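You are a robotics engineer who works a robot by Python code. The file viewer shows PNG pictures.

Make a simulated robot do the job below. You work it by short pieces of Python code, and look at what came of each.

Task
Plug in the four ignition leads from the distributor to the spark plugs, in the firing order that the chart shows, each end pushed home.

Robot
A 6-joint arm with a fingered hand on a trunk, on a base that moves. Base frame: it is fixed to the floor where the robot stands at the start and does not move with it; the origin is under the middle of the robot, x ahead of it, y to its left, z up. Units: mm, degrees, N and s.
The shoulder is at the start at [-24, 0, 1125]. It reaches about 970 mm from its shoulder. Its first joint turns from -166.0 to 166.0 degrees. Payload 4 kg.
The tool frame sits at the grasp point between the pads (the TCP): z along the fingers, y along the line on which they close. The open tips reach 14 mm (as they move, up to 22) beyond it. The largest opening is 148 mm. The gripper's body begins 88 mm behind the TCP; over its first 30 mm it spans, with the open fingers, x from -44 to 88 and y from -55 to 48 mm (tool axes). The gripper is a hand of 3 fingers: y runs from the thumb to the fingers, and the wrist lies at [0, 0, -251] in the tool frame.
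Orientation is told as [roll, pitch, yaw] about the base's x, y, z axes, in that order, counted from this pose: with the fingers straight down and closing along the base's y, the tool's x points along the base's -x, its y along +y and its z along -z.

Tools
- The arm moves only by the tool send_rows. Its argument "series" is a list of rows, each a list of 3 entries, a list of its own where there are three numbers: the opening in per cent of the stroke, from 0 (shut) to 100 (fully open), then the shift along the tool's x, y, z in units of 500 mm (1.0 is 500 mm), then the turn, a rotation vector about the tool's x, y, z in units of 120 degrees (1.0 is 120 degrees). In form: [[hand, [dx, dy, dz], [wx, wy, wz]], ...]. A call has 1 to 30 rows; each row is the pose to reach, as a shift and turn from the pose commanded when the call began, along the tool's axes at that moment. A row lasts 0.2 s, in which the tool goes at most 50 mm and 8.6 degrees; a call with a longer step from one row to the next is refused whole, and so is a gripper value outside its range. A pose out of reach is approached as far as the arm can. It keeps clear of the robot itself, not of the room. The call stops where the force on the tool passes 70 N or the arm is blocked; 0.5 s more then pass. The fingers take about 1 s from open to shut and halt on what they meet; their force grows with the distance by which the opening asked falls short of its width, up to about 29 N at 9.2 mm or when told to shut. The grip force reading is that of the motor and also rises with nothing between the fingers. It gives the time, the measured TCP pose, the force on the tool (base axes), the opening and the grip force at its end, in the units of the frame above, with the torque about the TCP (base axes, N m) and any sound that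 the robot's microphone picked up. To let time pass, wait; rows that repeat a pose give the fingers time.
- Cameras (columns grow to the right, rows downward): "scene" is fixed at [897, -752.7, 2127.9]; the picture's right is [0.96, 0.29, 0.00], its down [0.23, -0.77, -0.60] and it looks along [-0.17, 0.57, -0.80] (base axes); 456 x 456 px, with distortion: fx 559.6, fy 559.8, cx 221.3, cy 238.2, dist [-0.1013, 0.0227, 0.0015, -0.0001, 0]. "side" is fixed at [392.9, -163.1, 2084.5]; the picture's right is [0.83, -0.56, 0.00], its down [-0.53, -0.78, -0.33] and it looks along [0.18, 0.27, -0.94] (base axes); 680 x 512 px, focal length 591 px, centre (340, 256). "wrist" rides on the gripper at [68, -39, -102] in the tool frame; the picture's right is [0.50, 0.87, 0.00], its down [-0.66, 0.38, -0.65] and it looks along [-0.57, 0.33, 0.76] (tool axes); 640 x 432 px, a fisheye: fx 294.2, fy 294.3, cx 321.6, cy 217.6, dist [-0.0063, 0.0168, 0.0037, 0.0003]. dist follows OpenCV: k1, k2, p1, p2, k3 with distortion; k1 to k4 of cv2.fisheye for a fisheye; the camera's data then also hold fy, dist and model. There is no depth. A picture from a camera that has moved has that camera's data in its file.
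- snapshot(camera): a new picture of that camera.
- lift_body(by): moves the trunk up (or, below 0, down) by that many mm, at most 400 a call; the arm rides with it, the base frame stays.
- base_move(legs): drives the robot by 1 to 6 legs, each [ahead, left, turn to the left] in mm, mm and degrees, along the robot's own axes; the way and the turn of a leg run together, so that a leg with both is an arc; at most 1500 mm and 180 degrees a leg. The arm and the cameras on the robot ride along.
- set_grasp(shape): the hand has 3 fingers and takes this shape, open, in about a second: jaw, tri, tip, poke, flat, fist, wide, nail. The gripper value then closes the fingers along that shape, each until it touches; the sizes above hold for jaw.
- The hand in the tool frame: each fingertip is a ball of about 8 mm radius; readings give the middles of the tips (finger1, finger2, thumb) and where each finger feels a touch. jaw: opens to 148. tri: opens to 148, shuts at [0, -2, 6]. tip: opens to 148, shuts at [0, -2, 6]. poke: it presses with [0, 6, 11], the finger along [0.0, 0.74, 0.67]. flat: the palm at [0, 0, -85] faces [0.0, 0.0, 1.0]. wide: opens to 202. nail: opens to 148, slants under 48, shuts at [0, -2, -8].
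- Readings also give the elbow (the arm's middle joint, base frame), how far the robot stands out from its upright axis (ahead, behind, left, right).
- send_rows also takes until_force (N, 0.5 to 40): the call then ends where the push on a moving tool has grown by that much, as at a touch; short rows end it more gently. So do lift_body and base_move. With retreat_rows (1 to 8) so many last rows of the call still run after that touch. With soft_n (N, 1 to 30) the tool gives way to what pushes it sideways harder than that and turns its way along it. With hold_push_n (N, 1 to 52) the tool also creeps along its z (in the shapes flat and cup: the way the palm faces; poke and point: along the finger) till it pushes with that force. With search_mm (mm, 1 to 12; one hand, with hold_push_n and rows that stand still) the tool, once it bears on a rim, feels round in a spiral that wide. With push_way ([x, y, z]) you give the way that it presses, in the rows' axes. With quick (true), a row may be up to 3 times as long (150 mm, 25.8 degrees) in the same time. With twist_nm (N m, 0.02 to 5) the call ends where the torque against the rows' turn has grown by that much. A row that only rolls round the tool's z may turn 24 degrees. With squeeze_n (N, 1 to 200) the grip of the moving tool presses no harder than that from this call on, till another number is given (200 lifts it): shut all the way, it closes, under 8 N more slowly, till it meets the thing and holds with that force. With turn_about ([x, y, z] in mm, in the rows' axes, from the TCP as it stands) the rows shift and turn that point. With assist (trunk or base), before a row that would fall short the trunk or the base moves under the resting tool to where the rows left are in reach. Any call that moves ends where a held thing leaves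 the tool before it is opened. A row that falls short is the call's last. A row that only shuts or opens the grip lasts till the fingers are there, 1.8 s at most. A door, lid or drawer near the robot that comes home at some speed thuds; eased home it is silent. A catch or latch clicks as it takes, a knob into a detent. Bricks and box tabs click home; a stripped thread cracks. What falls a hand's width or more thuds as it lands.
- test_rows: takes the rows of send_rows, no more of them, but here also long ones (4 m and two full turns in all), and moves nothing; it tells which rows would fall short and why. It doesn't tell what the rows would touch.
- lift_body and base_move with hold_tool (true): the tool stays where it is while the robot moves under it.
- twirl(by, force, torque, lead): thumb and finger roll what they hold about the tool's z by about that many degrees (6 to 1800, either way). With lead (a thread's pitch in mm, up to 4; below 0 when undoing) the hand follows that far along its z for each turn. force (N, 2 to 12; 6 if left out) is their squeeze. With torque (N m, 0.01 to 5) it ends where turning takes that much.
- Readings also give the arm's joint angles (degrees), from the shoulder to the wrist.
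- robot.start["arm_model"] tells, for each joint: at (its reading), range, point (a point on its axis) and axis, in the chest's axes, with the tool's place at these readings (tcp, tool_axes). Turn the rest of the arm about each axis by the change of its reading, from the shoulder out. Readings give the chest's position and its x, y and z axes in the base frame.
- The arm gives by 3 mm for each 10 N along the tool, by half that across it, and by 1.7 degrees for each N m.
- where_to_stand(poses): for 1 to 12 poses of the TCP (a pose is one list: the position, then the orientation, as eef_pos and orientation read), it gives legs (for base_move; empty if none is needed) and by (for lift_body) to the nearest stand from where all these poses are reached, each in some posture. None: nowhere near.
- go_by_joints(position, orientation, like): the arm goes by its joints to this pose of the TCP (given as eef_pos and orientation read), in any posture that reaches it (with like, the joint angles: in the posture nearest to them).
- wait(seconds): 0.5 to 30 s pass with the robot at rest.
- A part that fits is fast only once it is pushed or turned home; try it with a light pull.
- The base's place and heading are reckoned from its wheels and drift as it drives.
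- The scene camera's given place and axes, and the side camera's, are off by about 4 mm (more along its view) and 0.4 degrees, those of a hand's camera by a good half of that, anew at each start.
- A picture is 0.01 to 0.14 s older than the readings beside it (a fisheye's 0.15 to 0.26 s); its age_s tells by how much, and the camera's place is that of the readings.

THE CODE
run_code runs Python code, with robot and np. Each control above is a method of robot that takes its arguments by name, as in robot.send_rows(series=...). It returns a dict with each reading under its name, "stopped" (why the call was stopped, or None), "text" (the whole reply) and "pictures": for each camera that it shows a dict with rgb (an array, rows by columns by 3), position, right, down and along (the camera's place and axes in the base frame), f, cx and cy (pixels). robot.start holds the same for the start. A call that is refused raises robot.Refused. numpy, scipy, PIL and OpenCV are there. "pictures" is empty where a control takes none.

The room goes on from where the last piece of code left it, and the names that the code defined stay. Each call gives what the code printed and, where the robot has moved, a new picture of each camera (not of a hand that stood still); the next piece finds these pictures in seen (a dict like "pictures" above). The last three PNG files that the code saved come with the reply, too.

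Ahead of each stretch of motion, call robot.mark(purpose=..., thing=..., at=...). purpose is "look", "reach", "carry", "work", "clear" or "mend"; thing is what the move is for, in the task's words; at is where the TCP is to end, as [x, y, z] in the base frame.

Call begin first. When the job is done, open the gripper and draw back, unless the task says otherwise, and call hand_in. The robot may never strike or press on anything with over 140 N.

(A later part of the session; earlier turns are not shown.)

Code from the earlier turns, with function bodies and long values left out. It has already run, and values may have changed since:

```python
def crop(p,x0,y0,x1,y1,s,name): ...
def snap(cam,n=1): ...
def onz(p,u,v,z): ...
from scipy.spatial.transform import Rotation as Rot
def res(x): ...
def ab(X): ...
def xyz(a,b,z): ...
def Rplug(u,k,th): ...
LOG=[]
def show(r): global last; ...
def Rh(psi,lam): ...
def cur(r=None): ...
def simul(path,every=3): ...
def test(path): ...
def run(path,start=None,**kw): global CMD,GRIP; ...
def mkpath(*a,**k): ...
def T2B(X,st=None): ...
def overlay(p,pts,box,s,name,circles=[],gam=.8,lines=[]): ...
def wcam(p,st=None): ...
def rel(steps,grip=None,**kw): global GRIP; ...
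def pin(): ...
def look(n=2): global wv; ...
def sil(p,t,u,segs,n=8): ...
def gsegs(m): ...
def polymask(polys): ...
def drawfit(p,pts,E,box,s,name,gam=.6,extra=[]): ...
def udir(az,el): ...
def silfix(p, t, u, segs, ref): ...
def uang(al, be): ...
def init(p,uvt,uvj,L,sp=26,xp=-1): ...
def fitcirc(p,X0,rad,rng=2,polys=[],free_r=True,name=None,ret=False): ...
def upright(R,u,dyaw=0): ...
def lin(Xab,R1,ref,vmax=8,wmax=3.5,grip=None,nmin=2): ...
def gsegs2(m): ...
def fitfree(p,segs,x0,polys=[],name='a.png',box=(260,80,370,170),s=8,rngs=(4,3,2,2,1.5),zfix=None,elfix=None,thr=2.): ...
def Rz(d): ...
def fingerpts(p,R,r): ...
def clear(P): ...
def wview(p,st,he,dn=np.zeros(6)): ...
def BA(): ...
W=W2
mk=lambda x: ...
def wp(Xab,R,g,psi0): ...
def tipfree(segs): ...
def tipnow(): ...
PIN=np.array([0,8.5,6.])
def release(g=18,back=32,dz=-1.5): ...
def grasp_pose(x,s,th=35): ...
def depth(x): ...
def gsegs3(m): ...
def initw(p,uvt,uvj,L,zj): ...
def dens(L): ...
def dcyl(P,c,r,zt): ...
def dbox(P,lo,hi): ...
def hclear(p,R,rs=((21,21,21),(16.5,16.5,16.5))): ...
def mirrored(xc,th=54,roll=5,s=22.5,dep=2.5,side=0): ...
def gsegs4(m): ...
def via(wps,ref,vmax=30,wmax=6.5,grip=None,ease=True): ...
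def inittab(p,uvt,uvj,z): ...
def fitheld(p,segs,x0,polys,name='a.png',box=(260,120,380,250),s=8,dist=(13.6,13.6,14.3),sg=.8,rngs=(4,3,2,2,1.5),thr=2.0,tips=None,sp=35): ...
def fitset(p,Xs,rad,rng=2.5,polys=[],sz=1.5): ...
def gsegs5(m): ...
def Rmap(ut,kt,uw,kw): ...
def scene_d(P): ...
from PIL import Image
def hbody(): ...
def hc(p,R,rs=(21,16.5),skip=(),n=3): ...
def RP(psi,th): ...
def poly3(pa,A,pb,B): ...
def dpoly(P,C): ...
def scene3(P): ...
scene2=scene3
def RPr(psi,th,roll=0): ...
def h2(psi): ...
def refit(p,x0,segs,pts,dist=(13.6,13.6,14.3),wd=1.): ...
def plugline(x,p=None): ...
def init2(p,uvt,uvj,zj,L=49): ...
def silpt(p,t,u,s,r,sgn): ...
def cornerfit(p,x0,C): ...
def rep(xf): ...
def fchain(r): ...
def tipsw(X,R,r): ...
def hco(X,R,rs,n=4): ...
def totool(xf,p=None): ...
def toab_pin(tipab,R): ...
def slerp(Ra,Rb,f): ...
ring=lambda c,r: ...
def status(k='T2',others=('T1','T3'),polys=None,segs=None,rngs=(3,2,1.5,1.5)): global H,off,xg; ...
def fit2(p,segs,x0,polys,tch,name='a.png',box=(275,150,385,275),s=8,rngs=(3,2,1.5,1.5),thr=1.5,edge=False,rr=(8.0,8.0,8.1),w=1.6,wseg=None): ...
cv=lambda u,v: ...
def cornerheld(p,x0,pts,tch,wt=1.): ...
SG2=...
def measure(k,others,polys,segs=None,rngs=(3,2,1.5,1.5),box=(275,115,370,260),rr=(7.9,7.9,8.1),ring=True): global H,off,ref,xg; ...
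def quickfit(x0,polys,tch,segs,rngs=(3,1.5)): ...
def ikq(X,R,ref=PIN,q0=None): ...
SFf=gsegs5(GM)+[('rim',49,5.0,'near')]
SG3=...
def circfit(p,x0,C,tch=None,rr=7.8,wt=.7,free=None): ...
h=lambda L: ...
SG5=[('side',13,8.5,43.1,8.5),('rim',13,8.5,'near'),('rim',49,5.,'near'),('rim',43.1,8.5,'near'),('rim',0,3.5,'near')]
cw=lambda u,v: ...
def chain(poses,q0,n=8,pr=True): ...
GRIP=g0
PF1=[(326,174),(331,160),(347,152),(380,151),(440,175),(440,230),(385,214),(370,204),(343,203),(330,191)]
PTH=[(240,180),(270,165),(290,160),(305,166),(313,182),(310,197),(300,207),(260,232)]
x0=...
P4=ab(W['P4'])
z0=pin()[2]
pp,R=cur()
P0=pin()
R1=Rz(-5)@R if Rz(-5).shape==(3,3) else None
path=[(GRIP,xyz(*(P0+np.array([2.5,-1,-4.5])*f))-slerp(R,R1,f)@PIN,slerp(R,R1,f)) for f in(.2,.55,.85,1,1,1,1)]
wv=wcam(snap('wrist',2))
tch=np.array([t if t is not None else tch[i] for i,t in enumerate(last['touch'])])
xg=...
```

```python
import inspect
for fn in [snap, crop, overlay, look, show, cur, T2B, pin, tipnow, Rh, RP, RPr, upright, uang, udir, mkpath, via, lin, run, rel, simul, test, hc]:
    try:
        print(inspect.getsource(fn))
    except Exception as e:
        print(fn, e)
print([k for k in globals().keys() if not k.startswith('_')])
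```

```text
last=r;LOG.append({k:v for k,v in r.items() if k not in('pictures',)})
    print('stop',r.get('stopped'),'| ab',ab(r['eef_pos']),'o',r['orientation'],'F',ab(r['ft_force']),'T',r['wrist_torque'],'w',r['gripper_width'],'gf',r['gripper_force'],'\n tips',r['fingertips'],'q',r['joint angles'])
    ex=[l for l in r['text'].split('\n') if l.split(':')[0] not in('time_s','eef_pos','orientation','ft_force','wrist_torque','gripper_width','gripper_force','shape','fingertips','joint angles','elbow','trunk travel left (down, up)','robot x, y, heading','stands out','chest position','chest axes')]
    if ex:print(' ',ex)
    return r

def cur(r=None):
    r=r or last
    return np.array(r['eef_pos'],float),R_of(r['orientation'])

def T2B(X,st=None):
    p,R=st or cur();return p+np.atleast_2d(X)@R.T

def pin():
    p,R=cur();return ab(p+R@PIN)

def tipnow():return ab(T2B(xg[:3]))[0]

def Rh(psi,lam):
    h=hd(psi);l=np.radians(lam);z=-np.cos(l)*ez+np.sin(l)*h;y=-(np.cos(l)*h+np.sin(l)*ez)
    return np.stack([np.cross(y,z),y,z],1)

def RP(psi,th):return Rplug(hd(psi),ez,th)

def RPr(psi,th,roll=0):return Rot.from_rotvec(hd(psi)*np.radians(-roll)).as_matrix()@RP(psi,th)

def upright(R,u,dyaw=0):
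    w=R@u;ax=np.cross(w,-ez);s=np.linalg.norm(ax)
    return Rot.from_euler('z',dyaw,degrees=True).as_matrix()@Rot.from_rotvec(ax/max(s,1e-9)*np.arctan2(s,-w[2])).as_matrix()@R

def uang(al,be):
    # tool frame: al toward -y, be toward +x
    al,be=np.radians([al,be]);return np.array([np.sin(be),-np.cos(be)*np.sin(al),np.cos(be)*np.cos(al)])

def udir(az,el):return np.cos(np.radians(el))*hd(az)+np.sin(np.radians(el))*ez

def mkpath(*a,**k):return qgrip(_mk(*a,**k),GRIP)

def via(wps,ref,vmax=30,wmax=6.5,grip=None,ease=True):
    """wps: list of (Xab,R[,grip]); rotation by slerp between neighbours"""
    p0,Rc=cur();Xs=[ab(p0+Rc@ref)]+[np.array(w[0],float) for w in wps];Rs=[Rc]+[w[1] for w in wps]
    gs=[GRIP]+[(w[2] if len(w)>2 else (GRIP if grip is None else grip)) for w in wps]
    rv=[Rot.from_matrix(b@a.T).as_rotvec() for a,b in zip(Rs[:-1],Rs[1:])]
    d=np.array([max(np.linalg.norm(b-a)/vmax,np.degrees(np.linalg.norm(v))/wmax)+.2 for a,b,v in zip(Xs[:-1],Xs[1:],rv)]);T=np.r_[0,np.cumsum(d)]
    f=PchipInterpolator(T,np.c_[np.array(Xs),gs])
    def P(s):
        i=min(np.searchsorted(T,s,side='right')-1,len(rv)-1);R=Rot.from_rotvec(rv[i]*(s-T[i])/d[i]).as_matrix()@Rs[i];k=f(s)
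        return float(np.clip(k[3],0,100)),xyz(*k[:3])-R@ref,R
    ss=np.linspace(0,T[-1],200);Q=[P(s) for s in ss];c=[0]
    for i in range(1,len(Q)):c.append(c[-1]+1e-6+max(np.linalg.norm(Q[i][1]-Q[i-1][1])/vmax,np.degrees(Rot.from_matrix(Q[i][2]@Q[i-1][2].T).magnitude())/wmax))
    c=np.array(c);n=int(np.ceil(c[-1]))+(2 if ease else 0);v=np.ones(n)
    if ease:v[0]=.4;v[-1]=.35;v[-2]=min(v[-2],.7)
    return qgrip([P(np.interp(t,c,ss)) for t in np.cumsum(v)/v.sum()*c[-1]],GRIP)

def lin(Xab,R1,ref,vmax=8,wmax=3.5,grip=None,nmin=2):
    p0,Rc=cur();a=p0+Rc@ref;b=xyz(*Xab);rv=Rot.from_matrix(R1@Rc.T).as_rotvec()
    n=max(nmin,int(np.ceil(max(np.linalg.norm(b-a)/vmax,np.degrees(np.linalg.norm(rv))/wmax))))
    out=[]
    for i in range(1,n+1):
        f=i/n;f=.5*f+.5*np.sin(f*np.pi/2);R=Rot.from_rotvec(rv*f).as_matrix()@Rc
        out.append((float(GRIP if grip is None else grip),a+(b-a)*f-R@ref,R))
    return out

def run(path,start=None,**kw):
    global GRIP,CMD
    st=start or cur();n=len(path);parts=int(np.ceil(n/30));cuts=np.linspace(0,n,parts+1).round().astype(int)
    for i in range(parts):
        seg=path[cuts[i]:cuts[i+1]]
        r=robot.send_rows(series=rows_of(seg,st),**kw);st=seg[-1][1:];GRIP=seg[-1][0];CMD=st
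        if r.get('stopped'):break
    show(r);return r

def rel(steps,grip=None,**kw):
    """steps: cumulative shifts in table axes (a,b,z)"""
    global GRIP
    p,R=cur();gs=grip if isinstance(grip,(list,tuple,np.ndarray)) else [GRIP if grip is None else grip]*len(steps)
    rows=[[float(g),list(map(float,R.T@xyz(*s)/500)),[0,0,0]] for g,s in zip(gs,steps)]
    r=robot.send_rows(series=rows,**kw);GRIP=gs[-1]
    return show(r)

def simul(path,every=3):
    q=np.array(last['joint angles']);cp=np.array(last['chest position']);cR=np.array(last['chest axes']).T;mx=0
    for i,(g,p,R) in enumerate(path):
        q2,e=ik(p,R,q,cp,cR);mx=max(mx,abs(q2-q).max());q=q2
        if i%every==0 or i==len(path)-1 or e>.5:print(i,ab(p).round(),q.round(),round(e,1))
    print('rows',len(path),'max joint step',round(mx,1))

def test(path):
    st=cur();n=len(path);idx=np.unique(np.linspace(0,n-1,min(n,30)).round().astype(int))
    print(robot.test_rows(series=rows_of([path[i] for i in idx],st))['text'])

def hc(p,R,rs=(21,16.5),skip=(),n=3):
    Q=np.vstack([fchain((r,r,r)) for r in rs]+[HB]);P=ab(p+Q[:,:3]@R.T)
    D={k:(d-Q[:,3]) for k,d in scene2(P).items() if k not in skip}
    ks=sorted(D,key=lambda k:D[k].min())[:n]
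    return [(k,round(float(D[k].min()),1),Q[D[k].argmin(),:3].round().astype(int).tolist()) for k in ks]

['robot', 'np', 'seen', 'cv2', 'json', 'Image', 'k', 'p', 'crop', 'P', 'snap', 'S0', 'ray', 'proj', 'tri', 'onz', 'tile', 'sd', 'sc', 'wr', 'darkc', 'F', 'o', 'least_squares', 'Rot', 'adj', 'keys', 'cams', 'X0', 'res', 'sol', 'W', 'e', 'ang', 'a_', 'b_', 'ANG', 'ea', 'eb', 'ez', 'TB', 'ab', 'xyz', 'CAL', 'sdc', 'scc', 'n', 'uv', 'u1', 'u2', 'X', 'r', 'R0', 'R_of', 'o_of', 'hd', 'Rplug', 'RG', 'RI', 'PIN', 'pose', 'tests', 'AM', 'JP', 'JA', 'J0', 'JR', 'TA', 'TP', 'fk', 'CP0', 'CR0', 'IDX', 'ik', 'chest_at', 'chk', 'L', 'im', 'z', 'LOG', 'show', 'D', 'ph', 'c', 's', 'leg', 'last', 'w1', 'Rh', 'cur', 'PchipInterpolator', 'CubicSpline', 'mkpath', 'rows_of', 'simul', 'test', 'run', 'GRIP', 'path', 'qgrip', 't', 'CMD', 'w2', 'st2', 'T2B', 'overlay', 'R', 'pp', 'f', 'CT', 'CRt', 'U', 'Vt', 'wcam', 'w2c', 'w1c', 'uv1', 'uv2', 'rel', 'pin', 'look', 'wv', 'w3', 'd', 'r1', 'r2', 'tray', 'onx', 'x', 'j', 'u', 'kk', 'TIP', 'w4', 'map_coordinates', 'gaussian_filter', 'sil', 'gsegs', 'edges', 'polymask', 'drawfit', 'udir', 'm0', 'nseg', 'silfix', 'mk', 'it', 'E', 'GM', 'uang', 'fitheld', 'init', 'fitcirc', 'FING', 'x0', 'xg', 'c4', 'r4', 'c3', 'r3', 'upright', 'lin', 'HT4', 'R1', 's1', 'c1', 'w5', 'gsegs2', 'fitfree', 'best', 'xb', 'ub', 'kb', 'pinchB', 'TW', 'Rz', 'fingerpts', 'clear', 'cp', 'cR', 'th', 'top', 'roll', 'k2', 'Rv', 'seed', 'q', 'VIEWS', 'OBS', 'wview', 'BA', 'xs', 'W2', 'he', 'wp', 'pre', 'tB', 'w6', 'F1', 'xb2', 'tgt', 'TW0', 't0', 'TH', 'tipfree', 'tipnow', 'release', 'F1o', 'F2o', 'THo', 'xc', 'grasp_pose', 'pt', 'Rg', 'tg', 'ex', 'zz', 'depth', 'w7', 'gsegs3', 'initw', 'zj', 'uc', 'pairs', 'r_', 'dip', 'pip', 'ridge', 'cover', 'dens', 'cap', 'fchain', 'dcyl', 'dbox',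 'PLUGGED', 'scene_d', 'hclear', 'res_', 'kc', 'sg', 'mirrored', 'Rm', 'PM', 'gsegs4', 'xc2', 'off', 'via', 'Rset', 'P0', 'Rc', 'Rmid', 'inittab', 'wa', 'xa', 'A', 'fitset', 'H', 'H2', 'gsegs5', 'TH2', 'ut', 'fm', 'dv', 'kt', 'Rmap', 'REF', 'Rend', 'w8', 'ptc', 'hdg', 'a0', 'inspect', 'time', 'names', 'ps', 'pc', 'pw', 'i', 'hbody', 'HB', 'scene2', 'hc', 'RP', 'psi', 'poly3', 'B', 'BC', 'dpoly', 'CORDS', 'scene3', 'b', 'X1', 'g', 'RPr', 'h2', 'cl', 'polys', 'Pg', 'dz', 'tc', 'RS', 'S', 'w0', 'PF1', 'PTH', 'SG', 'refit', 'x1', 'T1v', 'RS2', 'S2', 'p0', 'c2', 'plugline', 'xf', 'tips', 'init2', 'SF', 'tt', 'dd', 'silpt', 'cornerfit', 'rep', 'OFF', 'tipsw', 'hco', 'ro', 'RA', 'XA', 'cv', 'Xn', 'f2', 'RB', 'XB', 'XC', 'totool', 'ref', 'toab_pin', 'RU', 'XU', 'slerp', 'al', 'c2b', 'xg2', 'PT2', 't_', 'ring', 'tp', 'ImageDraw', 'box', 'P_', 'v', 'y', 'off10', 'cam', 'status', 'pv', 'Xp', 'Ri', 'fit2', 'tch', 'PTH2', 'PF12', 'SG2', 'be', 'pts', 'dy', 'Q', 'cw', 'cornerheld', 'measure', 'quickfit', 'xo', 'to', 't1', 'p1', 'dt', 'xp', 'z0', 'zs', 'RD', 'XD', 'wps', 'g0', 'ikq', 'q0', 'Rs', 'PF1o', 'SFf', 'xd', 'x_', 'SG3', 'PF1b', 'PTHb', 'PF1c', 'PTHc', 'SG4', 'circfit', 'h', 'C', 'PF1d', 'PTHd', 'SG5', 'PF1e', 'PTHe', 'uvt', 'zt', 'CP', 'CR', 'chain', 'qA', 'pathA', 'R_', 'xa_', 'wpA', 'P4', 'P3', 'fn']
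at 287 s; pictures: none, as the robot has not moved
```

```python
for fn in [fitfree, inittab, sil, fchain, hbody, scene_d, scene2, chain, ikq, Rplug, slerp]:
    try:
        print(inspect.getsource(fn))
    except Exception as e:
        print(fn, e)
print(PIN, SFf, SG2, SG3, SG5)
look('w')
Image.fromarray(robot.snapshot(camera='side')['pictures']['side']['rgb']).resize((1360,1024),Image.LANCZOS).save('side.png')
```

```text
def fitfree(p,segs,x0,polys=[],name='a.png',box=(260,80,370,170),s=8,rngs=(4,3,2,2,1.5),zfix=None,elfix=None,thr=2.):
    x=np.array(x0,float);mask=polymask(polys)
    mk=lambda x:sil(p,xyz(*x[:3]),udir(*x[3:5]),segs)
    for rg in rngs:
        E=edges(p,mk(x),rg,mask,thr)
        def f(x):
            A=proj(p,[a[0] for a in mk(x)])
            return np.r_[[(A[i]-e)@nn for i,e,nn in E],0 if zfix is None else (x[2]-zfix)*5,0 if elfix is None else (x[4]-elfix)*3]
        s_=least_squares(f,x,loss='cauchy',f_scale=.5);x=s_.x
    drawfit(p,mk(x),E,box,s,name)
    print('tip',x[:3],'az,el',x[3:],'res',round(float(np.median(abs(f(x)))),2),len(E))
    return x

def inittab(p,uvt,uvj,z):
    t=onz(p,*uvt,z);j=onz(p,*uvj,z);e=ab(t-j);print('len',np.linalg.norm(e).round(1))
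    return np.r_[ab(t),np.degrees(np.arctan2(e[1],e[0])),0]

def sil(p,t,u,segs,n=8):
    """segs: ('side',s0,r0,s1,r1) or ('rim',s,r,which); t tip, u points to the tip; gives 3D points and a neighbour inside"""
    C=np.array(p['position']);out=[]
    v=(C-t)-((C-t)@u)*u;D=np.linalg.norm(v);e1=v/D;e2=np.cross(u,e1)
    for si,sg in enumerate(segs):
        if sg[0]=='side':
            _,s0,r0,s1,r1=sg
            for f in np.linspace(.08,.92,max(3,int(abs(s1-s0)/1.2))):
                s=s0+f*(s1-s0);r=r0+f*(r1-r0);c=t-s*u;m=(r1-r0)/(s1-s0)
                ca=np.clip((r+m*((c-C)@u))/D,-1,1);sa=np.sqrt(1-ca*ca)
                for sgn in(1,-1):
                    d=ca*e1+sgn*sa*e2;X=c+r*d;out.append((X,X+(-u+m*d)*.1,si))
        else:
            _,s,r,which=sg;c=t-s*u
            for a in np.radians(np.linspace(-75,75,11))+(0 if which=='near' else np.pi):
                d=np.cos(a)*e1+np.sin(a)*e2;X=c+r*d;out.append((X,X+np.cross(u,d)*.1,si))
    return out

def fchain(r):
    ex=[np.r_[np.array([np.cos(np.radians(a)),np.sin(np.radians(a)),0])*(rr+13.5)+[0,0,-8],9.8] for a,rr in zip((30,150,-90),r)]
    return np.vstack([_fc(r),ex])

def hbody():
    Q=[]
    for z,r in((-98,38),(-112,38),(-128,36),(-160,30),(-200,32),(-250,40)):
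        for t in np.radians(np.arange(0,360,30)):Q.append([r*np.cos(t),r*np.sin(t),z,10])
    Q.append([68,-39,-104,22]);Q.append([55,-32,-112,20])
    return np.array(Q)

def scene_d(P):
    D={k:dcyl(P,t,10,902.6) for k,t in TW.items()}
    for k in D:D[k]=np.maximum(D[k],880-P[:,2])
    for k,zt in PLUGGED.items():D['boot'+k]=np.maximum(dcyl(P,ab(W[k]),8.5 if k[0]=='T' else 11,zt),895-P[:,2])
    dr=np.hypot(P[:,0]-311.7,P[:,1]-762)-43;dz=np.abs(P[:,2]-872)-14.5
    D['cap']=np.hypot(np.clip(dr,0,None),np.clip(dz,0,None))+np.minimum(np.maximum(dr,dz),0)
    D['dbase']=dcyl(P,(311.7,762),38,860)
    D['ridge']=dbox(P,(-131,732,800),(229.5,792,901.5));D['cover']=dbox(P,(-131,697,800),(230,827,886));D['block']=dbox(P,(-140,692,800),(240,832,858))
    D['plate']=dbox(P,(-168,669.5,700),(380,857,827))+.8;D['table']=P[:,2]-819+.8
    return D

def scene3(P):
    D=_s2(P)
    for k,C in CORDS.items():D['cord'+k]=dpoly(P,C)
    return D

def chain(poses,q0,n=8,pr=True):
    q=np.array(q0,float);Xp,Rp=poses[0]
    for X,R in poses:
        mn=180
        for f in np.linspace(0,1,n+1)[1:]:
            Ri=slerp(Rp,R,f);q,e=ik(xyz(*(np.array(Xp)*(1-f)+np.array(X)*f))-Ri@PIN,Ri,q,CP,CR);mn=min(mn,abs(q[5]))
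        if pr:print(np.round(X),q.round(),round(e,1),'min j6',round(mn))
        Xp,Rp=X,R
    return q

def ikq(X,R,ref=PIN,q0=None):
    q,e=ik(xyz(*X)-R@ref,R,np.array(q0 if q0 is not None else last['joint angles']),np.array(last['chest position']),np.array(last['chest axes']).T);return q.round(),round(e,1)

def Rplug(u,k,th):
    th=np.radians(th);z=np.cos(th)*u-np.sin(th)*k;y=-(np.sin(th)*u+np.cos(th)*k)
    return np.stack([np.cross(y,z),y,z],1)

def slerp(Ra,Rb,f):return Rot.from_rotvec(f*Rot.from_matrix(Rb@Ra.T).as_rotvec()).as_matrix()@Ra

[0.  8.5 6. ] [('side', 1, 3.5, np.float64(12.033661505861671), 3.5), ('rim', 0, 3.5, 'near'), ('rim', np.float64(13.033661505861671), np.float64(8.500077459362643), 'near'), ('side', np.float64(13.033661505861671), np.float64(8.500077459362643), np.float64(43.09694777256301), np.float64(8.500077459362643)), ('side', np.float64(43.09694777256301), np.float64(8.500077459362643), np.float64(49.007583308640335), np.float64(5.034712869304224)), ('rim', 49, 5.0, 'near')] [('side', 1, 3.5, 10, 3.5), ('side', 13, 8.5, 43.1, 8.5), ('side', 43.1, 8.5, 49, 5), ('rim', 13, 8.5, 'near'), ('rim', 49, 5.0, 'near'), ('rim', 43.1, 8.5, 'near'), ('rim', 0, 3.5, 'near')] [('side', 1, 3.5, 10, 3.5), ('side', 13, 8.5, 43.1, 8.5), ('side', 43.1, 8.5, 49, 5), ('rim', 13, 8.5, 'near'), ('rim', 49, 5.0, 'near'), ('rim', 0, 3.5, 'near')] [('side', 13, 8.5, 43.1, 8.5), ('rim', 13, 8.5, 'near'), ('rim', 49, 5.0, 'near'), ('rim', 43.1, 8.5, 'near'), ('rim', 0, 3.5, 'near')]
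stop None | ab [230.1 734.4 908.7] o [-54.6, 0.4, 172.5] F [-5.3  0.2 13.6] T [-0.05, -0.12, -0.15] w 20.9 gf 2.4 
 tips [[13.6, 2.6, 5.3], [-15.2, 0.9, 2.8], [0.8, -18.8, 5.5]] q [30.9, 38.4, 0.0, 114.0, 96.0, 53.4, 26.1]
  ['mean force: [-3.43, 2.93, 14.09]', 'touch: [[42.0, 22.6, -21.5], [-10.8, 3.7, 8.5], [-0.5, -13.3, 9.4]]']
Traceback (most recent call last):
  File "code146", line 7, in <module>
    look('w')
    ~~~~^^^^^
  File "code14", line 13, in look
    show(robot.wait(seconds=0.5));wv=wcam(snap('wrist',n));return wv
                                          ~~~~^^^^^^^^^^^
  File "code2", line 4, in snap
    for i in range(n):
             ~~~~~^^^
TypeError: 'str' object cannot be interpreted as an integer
at 287 s; pictures: scene, wrist, side
```

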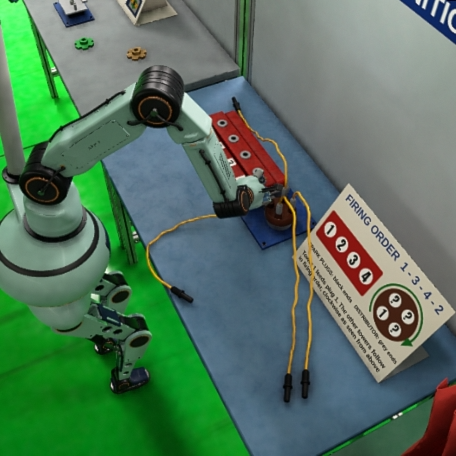

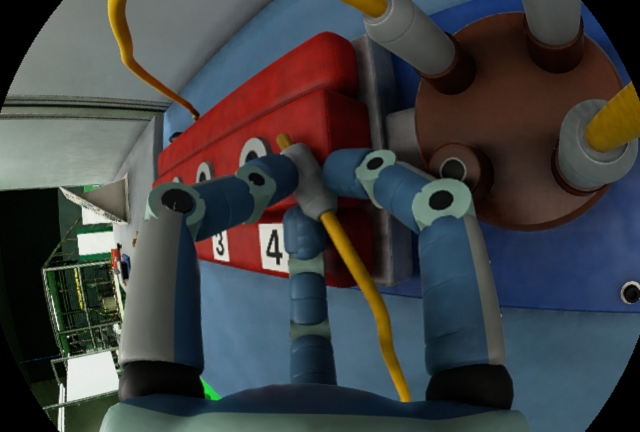

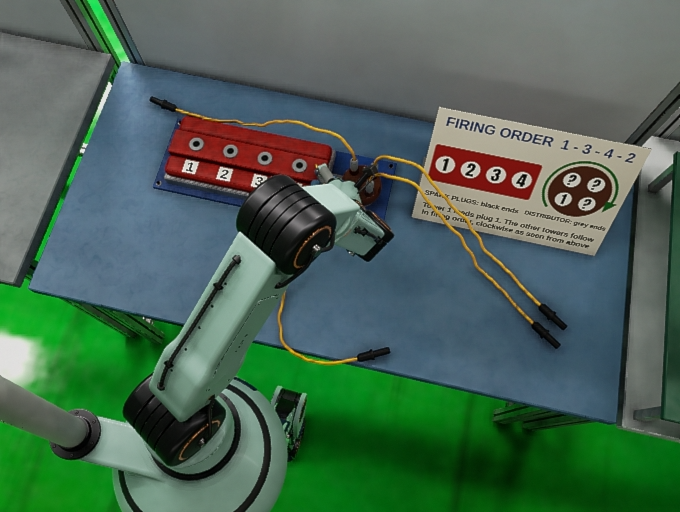

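```python
wv=wcam(snap('wrist',2))
overlay(wv,[],(255,115,385,265),7,'b.png')
x=np.array([5.6,-23.9,34.9,38,7.5])
C=[(0,3.5,1,(288,134)),(0,3.5,-1,(276,141)),(43.1,8.5,1,(337,196)),(43.1,8.5,-1,(301,213)),(49,5,1,(337,212)),(49,5,-1,(318,222))]
tch=np.array([[-10.8, 3.7, 8.5], [-0.5, -13.3, 9.4]])
xg=cornerheld(wv,x,C,tch[1:],wt=.7)
plugline(xg);depth(xg)
print(ab(T2B(np.array([[42.0, 22.6, -21.5], [-10.8, 3.7, 8.5], [-0.5, -13.3, 9.4]]))))
M=sil(wv,T2B(xg[:3])[0],cur()[1]@uang(*xg[3:5]),SG2)
drawfit(wv,M,[],(255,115,385,265),7,'a.png')
```

```text
init [  5.6 -23.1  34.6  35.3   6.1] 2.0
heading 123.3 pitch -0.1
13 [215.2 759.3 907.5]
20 [219.  753.4 907.5]
25 [221.7 749.2 907.6]
30 [224.5 745.1 907.6]
36 [227.8 740.1 907.6]
43 [231.6 734.2 907.6]
[[238.9 745.3 903.6]
 [217.3 726.2 906.2]
 [220.9 746.8 920.8]]
f1 s 37.7 above axis -4.1 side 12.1
f2 s 41.8 above axis -1.2 side -16.4
th s 26.6 above axis 13.3 side -1.9
[[282.  737.5 903. ]
 [218.8 731.3 900.7]
 [220.  746.  914.1]]
at 287 s; pictures: b.png, a.png
```

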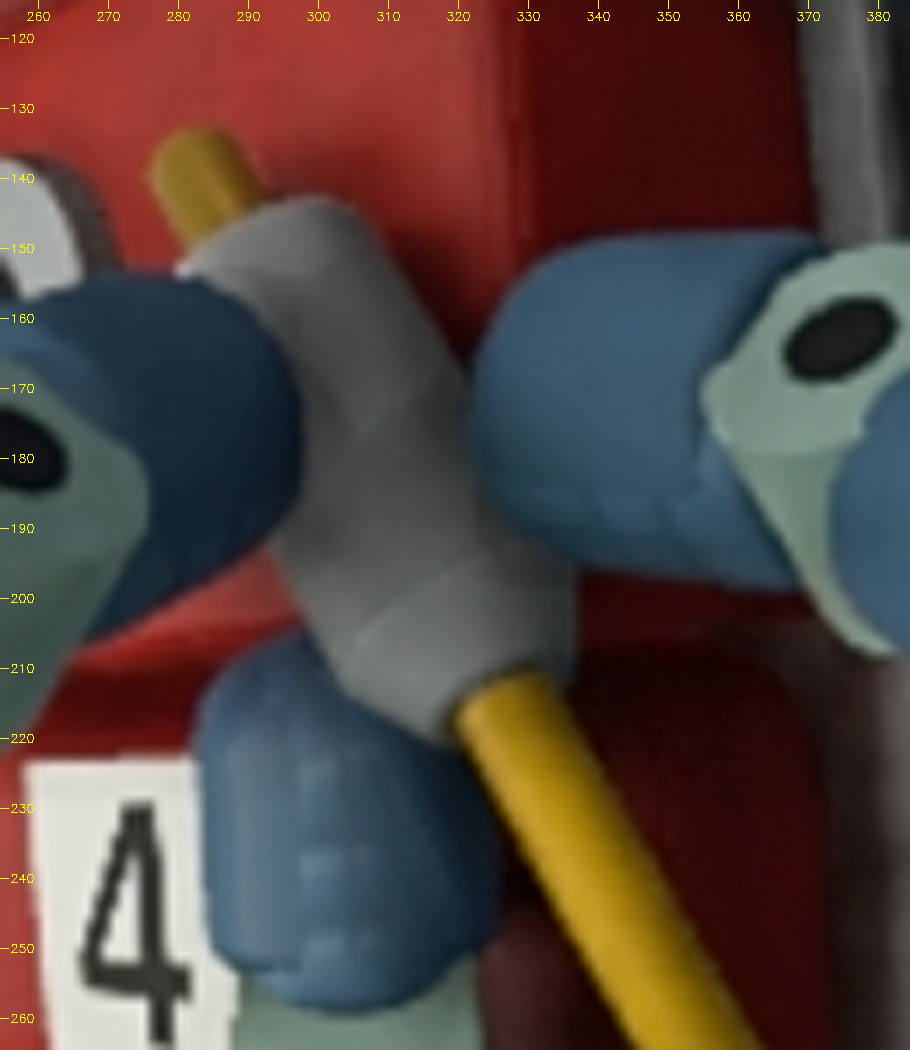

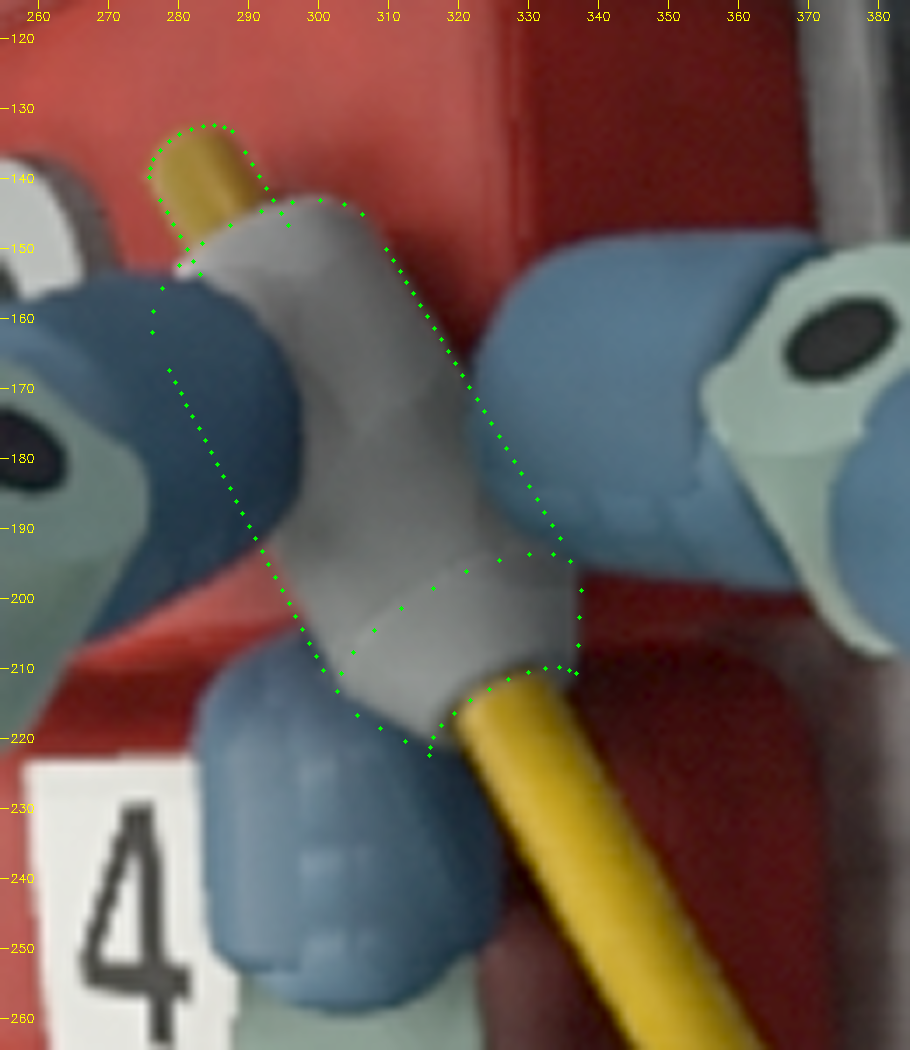

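```python
p0,Rc=cur()
ref=np.array([-15.2,.9,2.8]);X=ab(p0+Rc@ref)+[-3,-2.5,1]
R1=Rot.from_euler('z',-12,degrees=True).as_matrix()@Rc
path=lin(X,R1,ref,vmax=3,wmax=2.6)
path+= [path[-1]]*2
simul(path)
print(hc(path[-1][1],R1,rs=(16.5,),skip=('ridge',),n=4))
robot.mark(purpose='mend',thing='grey end of lead 1: seat it in the fingers',at=list(map(float,path[-1][1])))
r=run(path)
wv=wcam(snap('wrist',2))
overlay(wv,[],(255,115,385,265),7,'b.png')
```

```text
0 [230. 733. 909.] [ 30.  38.   0. 116. 100.  52.  24.] 0.0
3 [229. 730. 910.] [ 29.  36.   0. 121. 112.  50.  20.] 0.0
6 [229. 729. 910.] [ 28.  36.   0. 122. 114.  50.  19.] 0.0
rows 7 max joint step 4.3
[('cover', 4.6, [-16, 9, 4]), ('T1', 10.3, [35, 20, -27]), ('cap', 15.9, [26, 15, -8]), ('cordC', 26.5, [68, -39, -104])]
stop stopped in row 6: the held thing left the tool; the commanded pose is now the measured one | ab [228.4 730.4 909. ] o [-54.3, 0.1, 161.1] F [ 0.  -0.8  3. ] T [0.01, 0.01, 0.03] w 20.9 gf 1.4 
 tips [[13.7, 7.1, 4.9], [-14.7, 7.4, 5.4], [0.2, -20.1, 6.0]] q [28.6, 35.5, 0.0, 121.7, 112.5, 49.7, 20.1]
  ['touch: [-, [-14.8, 11.0, 10.0], [0.2, -15.7, 10.3]]', "joints allow a turn about the tool's z of: [150.0, -190.0]", 'stopped in row 6: the held thing left the tool; the commanded pose is now the measured one']
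at 289 s; pictures: scene, wrist, side, b.png
```

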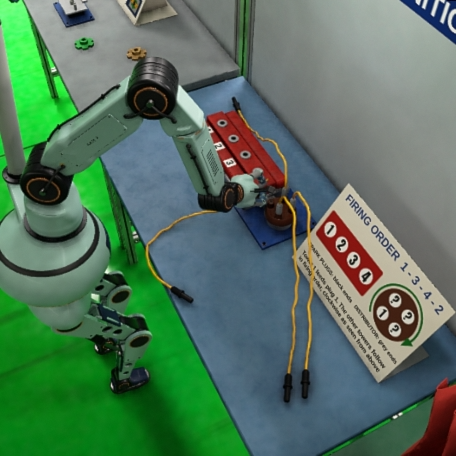

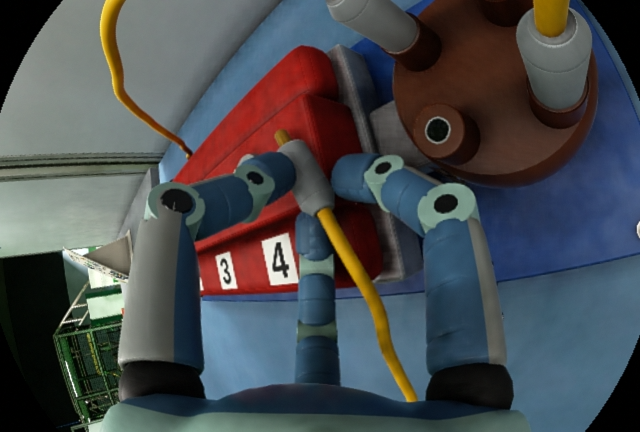

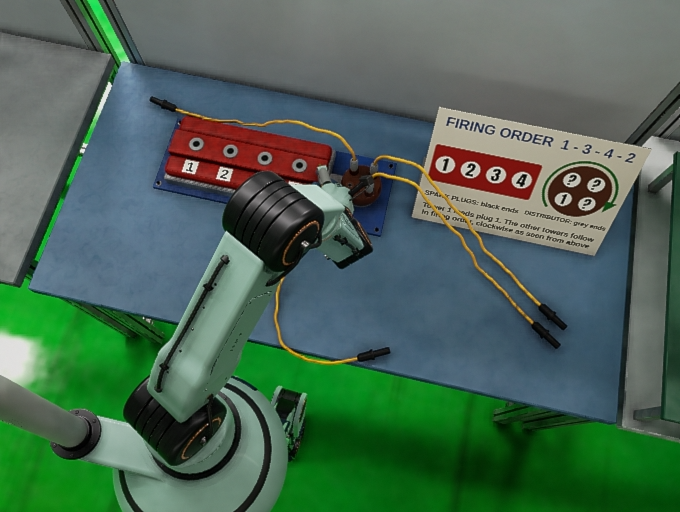

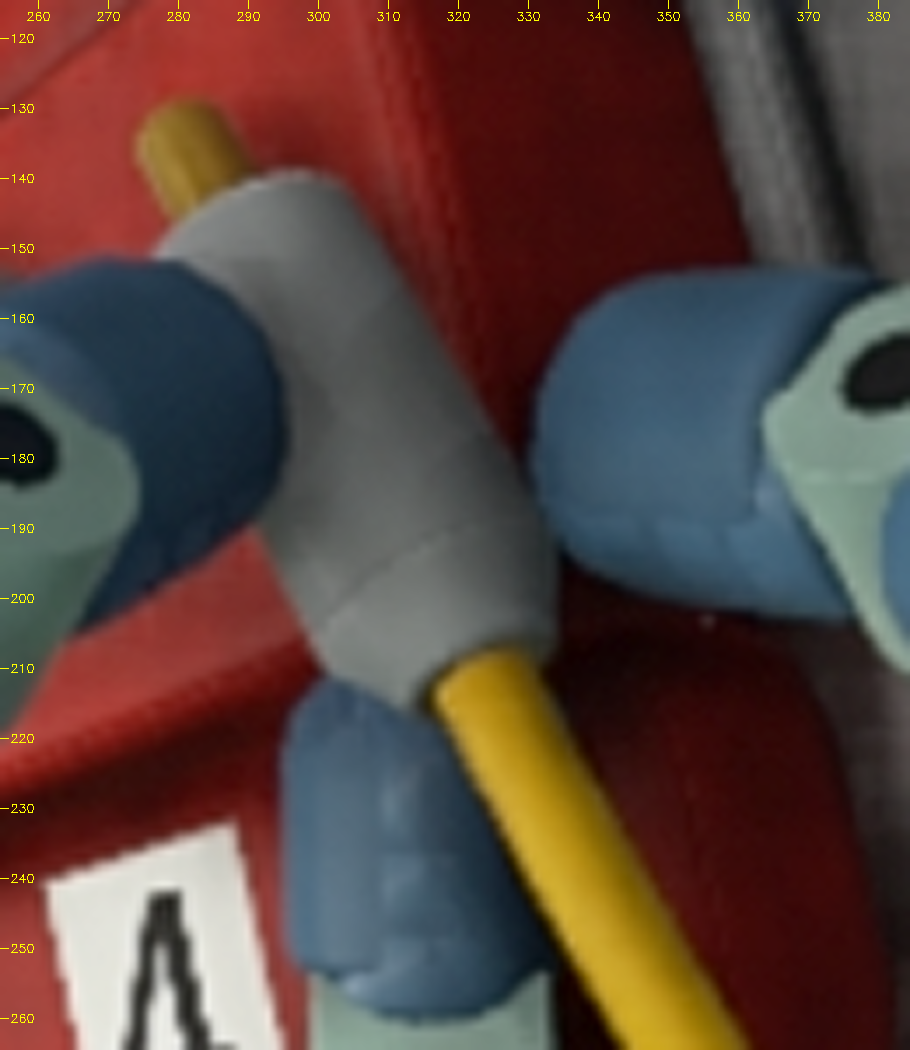

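```python
PF1f=np.array([(329,180),(331,165),(340,155),(390,150),(390,210),(345,202),(332,193)])
PTHf=np.array([(250,150),(275,150),(288,156),(296,168),(296,182),(290,192),(262,210),(250,210)])
tch=np.array([[0.2,-15.7,10.3]])
C=[(0,3.5,1,(286,130)),(0,3.5,-1,(274,137)),(43.1,8.5,1,(334,191)),(43.1,8.5,-1,(298,208)),(49,5,1,(334,207)),(49,5,-1,(315,217))]
xg=cornerheld(wv,xg,C,tch,wt=.5)
xf=np.r_[ab(T2B(xg[:3]))[0],114,0]
xf=fitfree(wv,SG2,xf,[PF1f,PTHf],box=(255,115,385,265),s=7,rngs=(3,2,1.5,1.5),thr=1.2)
xg=totool(xf);print(xg);plugline(xg);depth(xg)
print(ab(T2B(np.array([[-14.8, 11.0, 10.0], [0.2, -15.7, 10.3]]))))
```

```text
init [  6.7 -24.9  35.5  34.6   5.7] 2.0
tip [212.8 772.4 907.8] az,el [111.9   0.3] res 0.23 83
[  5.9 -24.9  36.7  36.    6.1]
heading 111.9 pitch 0.3
13 [217.7 760.3 907.8]
20 [220.3 753.8 907.7]
25 [222.1 749.2 907.7]
30 [224.  744.5 907.7]
36 [226.2 739.  907.7]
43 [228.8 732.5 907.6]
[[240.6 736.7 900.4]
 [215.4 723.6 899.8]
 [220.8 745.2 921.8]]
f1 s 43.5 above axis -7.2 side 12.5
f2 s 46.3 above axis -7.8 side -15.8
th s 28.1 above axis 14.1 side -2.7
[[214.6 725.  894.2]
 [220.4 746.  915.7]]
at 289 s; pictures: a.png
```

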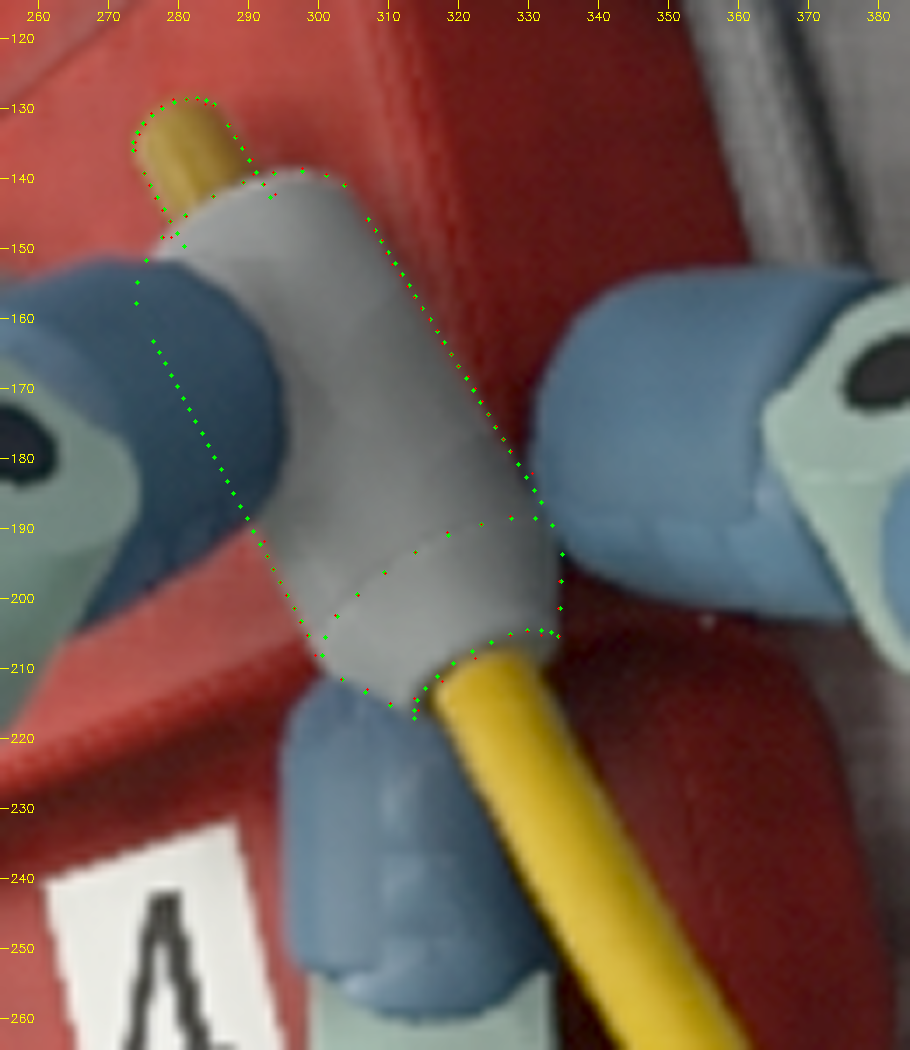

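```python
def boxl(a0,b0,a1,b1,z):
    c=[(a0,b0),(a1,b0),(a1,b1),(a0,b1),(a0,b0)]
    return np.vstack([np.linspace(xyz(*p,z),xyz(*q,z),30) for p,q in zip(c[:-1],c[1:])])
overlay(wv,[],(180,30,440,310),4,'a.png',gam=.55)
overlay(wv,[],(180,30,440,310),4,'b.png',gam=.55,lines=[boxl(100,735,230,789,899.2),boxl(100,697,230,827,887)])
show(robot.wait(seconds=0.5))
```

```text
stop None | ab [228.3 730.5 909. ] o [-54.3, 0.1, 161.1] F [ 0.  -0.1  3.4] T [0.05, -0.02, -0.02] w 20.9 gf 1.2 
 tips [[13.7, 7.1, 4.9], [-14.7, 7.4, 5.4], [0.2, -20.1, 6.0]] q [28.6, 35.6, 0.0, 121.7, 112.5, 49.7, 20.0]
  ['mean force: [0.38, -0.05, 3.56]', 'touch: [-, [-14.4, 11.6, 9.4], [0.1, -14.4, 9.8]]']
at 290 s; pictures: scene, wrist, side, a.png, b.png
```

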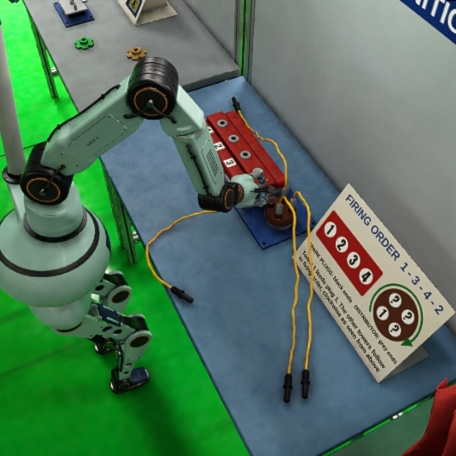

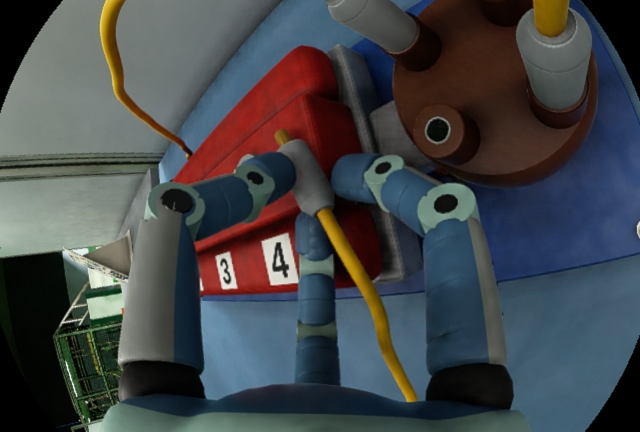

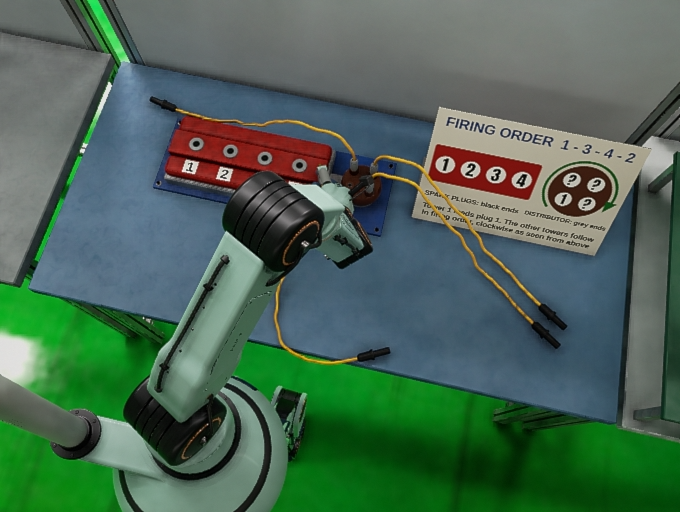

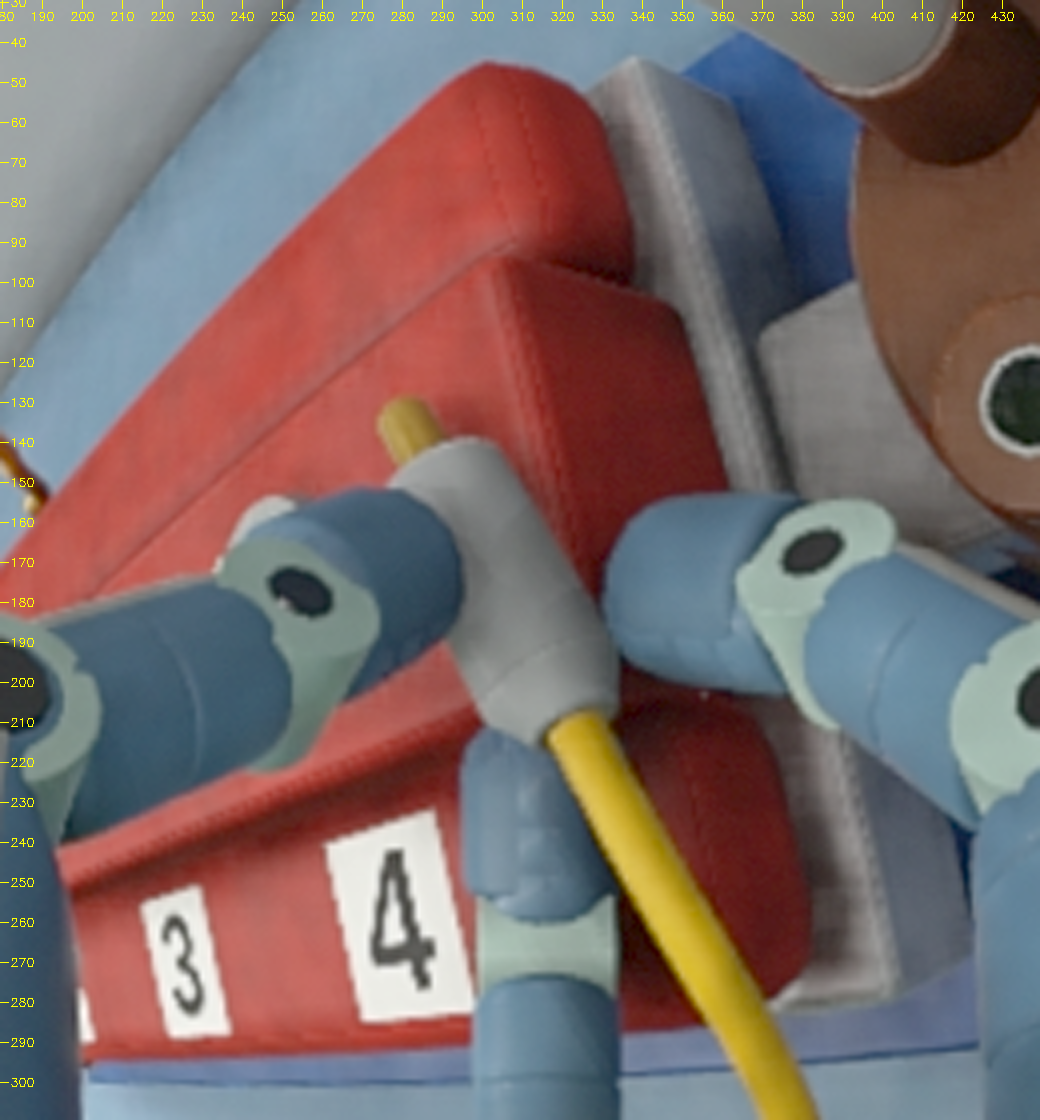

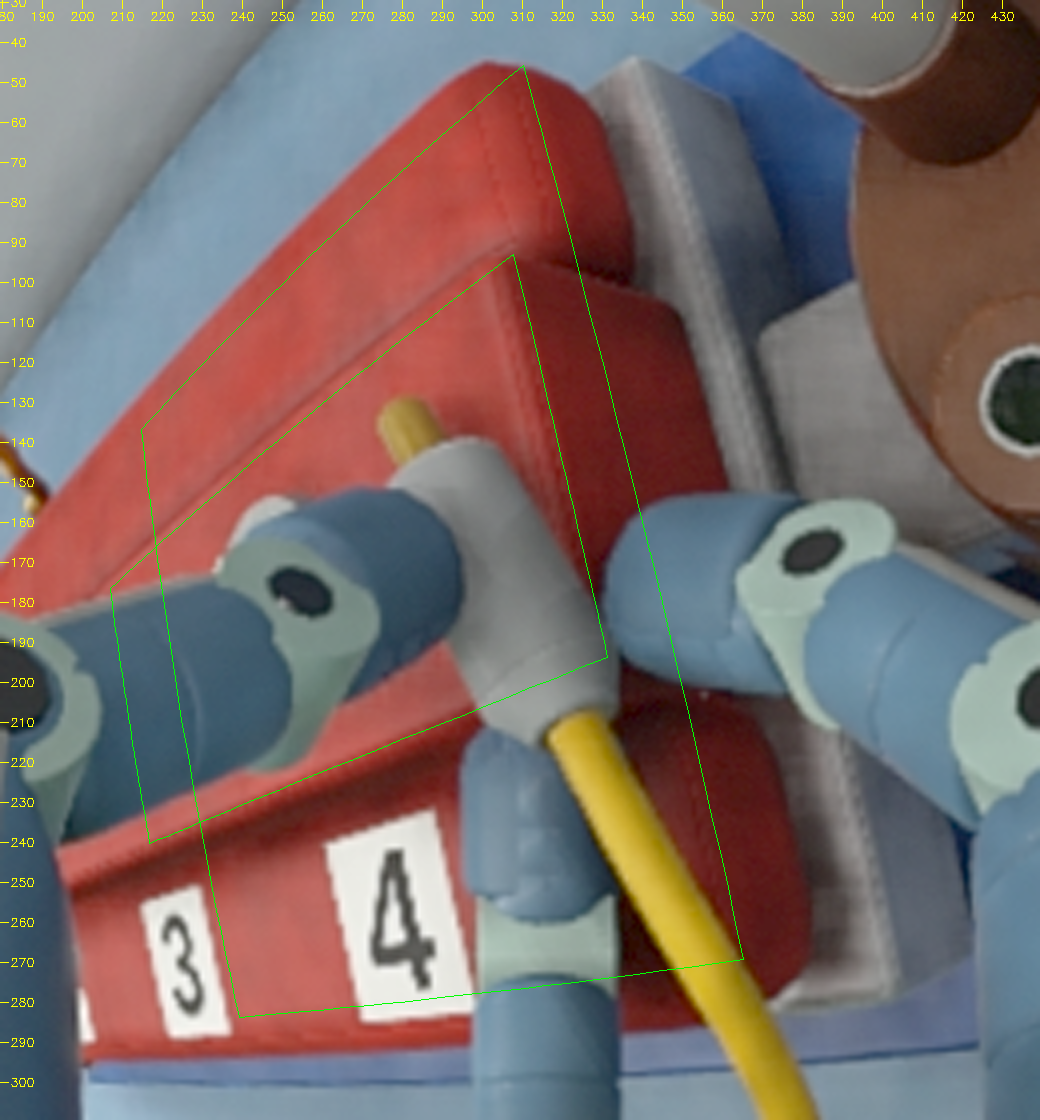

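```python
h=h2(112) if 'h2' in globals() else None
print(h)
d=np.array([np.cos(np.radians(114)),np.sin(np.radians(114)),0])
robot.mark(purpose='mend',thing='grey end of lead 1: slide the grip onto the boot',at=list(map(float,cur()[0]+xyz(*(4*d)))))
r=rel([d*1.5,d*3,d*4+[0,0,.5],d*4+[0,0,.5]])
wv=wcam(snap('wrist',2))
xf=np.r_[ab(T2B(xg[:3]))[0]-d*1.5,112,0]
xf=fitfree(wv,SG2,xf,[PF1f,PTHf],box=(255,115,385,265),s=7,rngs=(5,4,3,2,1.5,1.5),thr=1.2)
xg=totool(xf);print(xg);plugline(xg);depth(xg)
```

```text
[-0.4  0.9]
stop None | ab [229.1 731.8 909.7] o [-54.3, -0.1, 161.2] F [ 0.7 -5.4  3.9] T [0.01, 0.01, 0.09] w 21.2 gf 2.1 
 tips [[13.7, 7.1, 4.9], [-13.6, 7.3, 4.5], [0.0, -18.8, 6.3]] q [28.5, 35.5, 0.0, 121.4, 112.1, 49.5, 20.6]
  ['touch: [-, [-15.4, 6.1, 13.3], [0.1, -13.9, 9.3]]', "joints allow a turn about the tool's z of: [150.0, -190.0]"]
tip [214.3 773.2 907.6] az,el [111.   0.] res 0.2 81
[  6.4 -23.7  36.5  35.7   7.1]
heading 111.0 pitch 0.0
13 [219.  761.  907.6]
20 [221.5 754.5 907.6]
25 [223.3 749.8 907.6]
30 [225.  745.2 907.6]
36 [227.2 739.5 907.6]
43 [229.7 733.  907.6]
[[241.3 738.1 901.1]
 [217.4 724.8 901.2]
 [221.6 746.  921.3]]
f1 s 42.4 above axis -6.6 side 12.7
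f2 s 46.2 above axis -6.5 side -14.4
th s 28.0 above axis 13.6 side -3.0
at 291 s; pictures: scene, wrist, side, a.png
```

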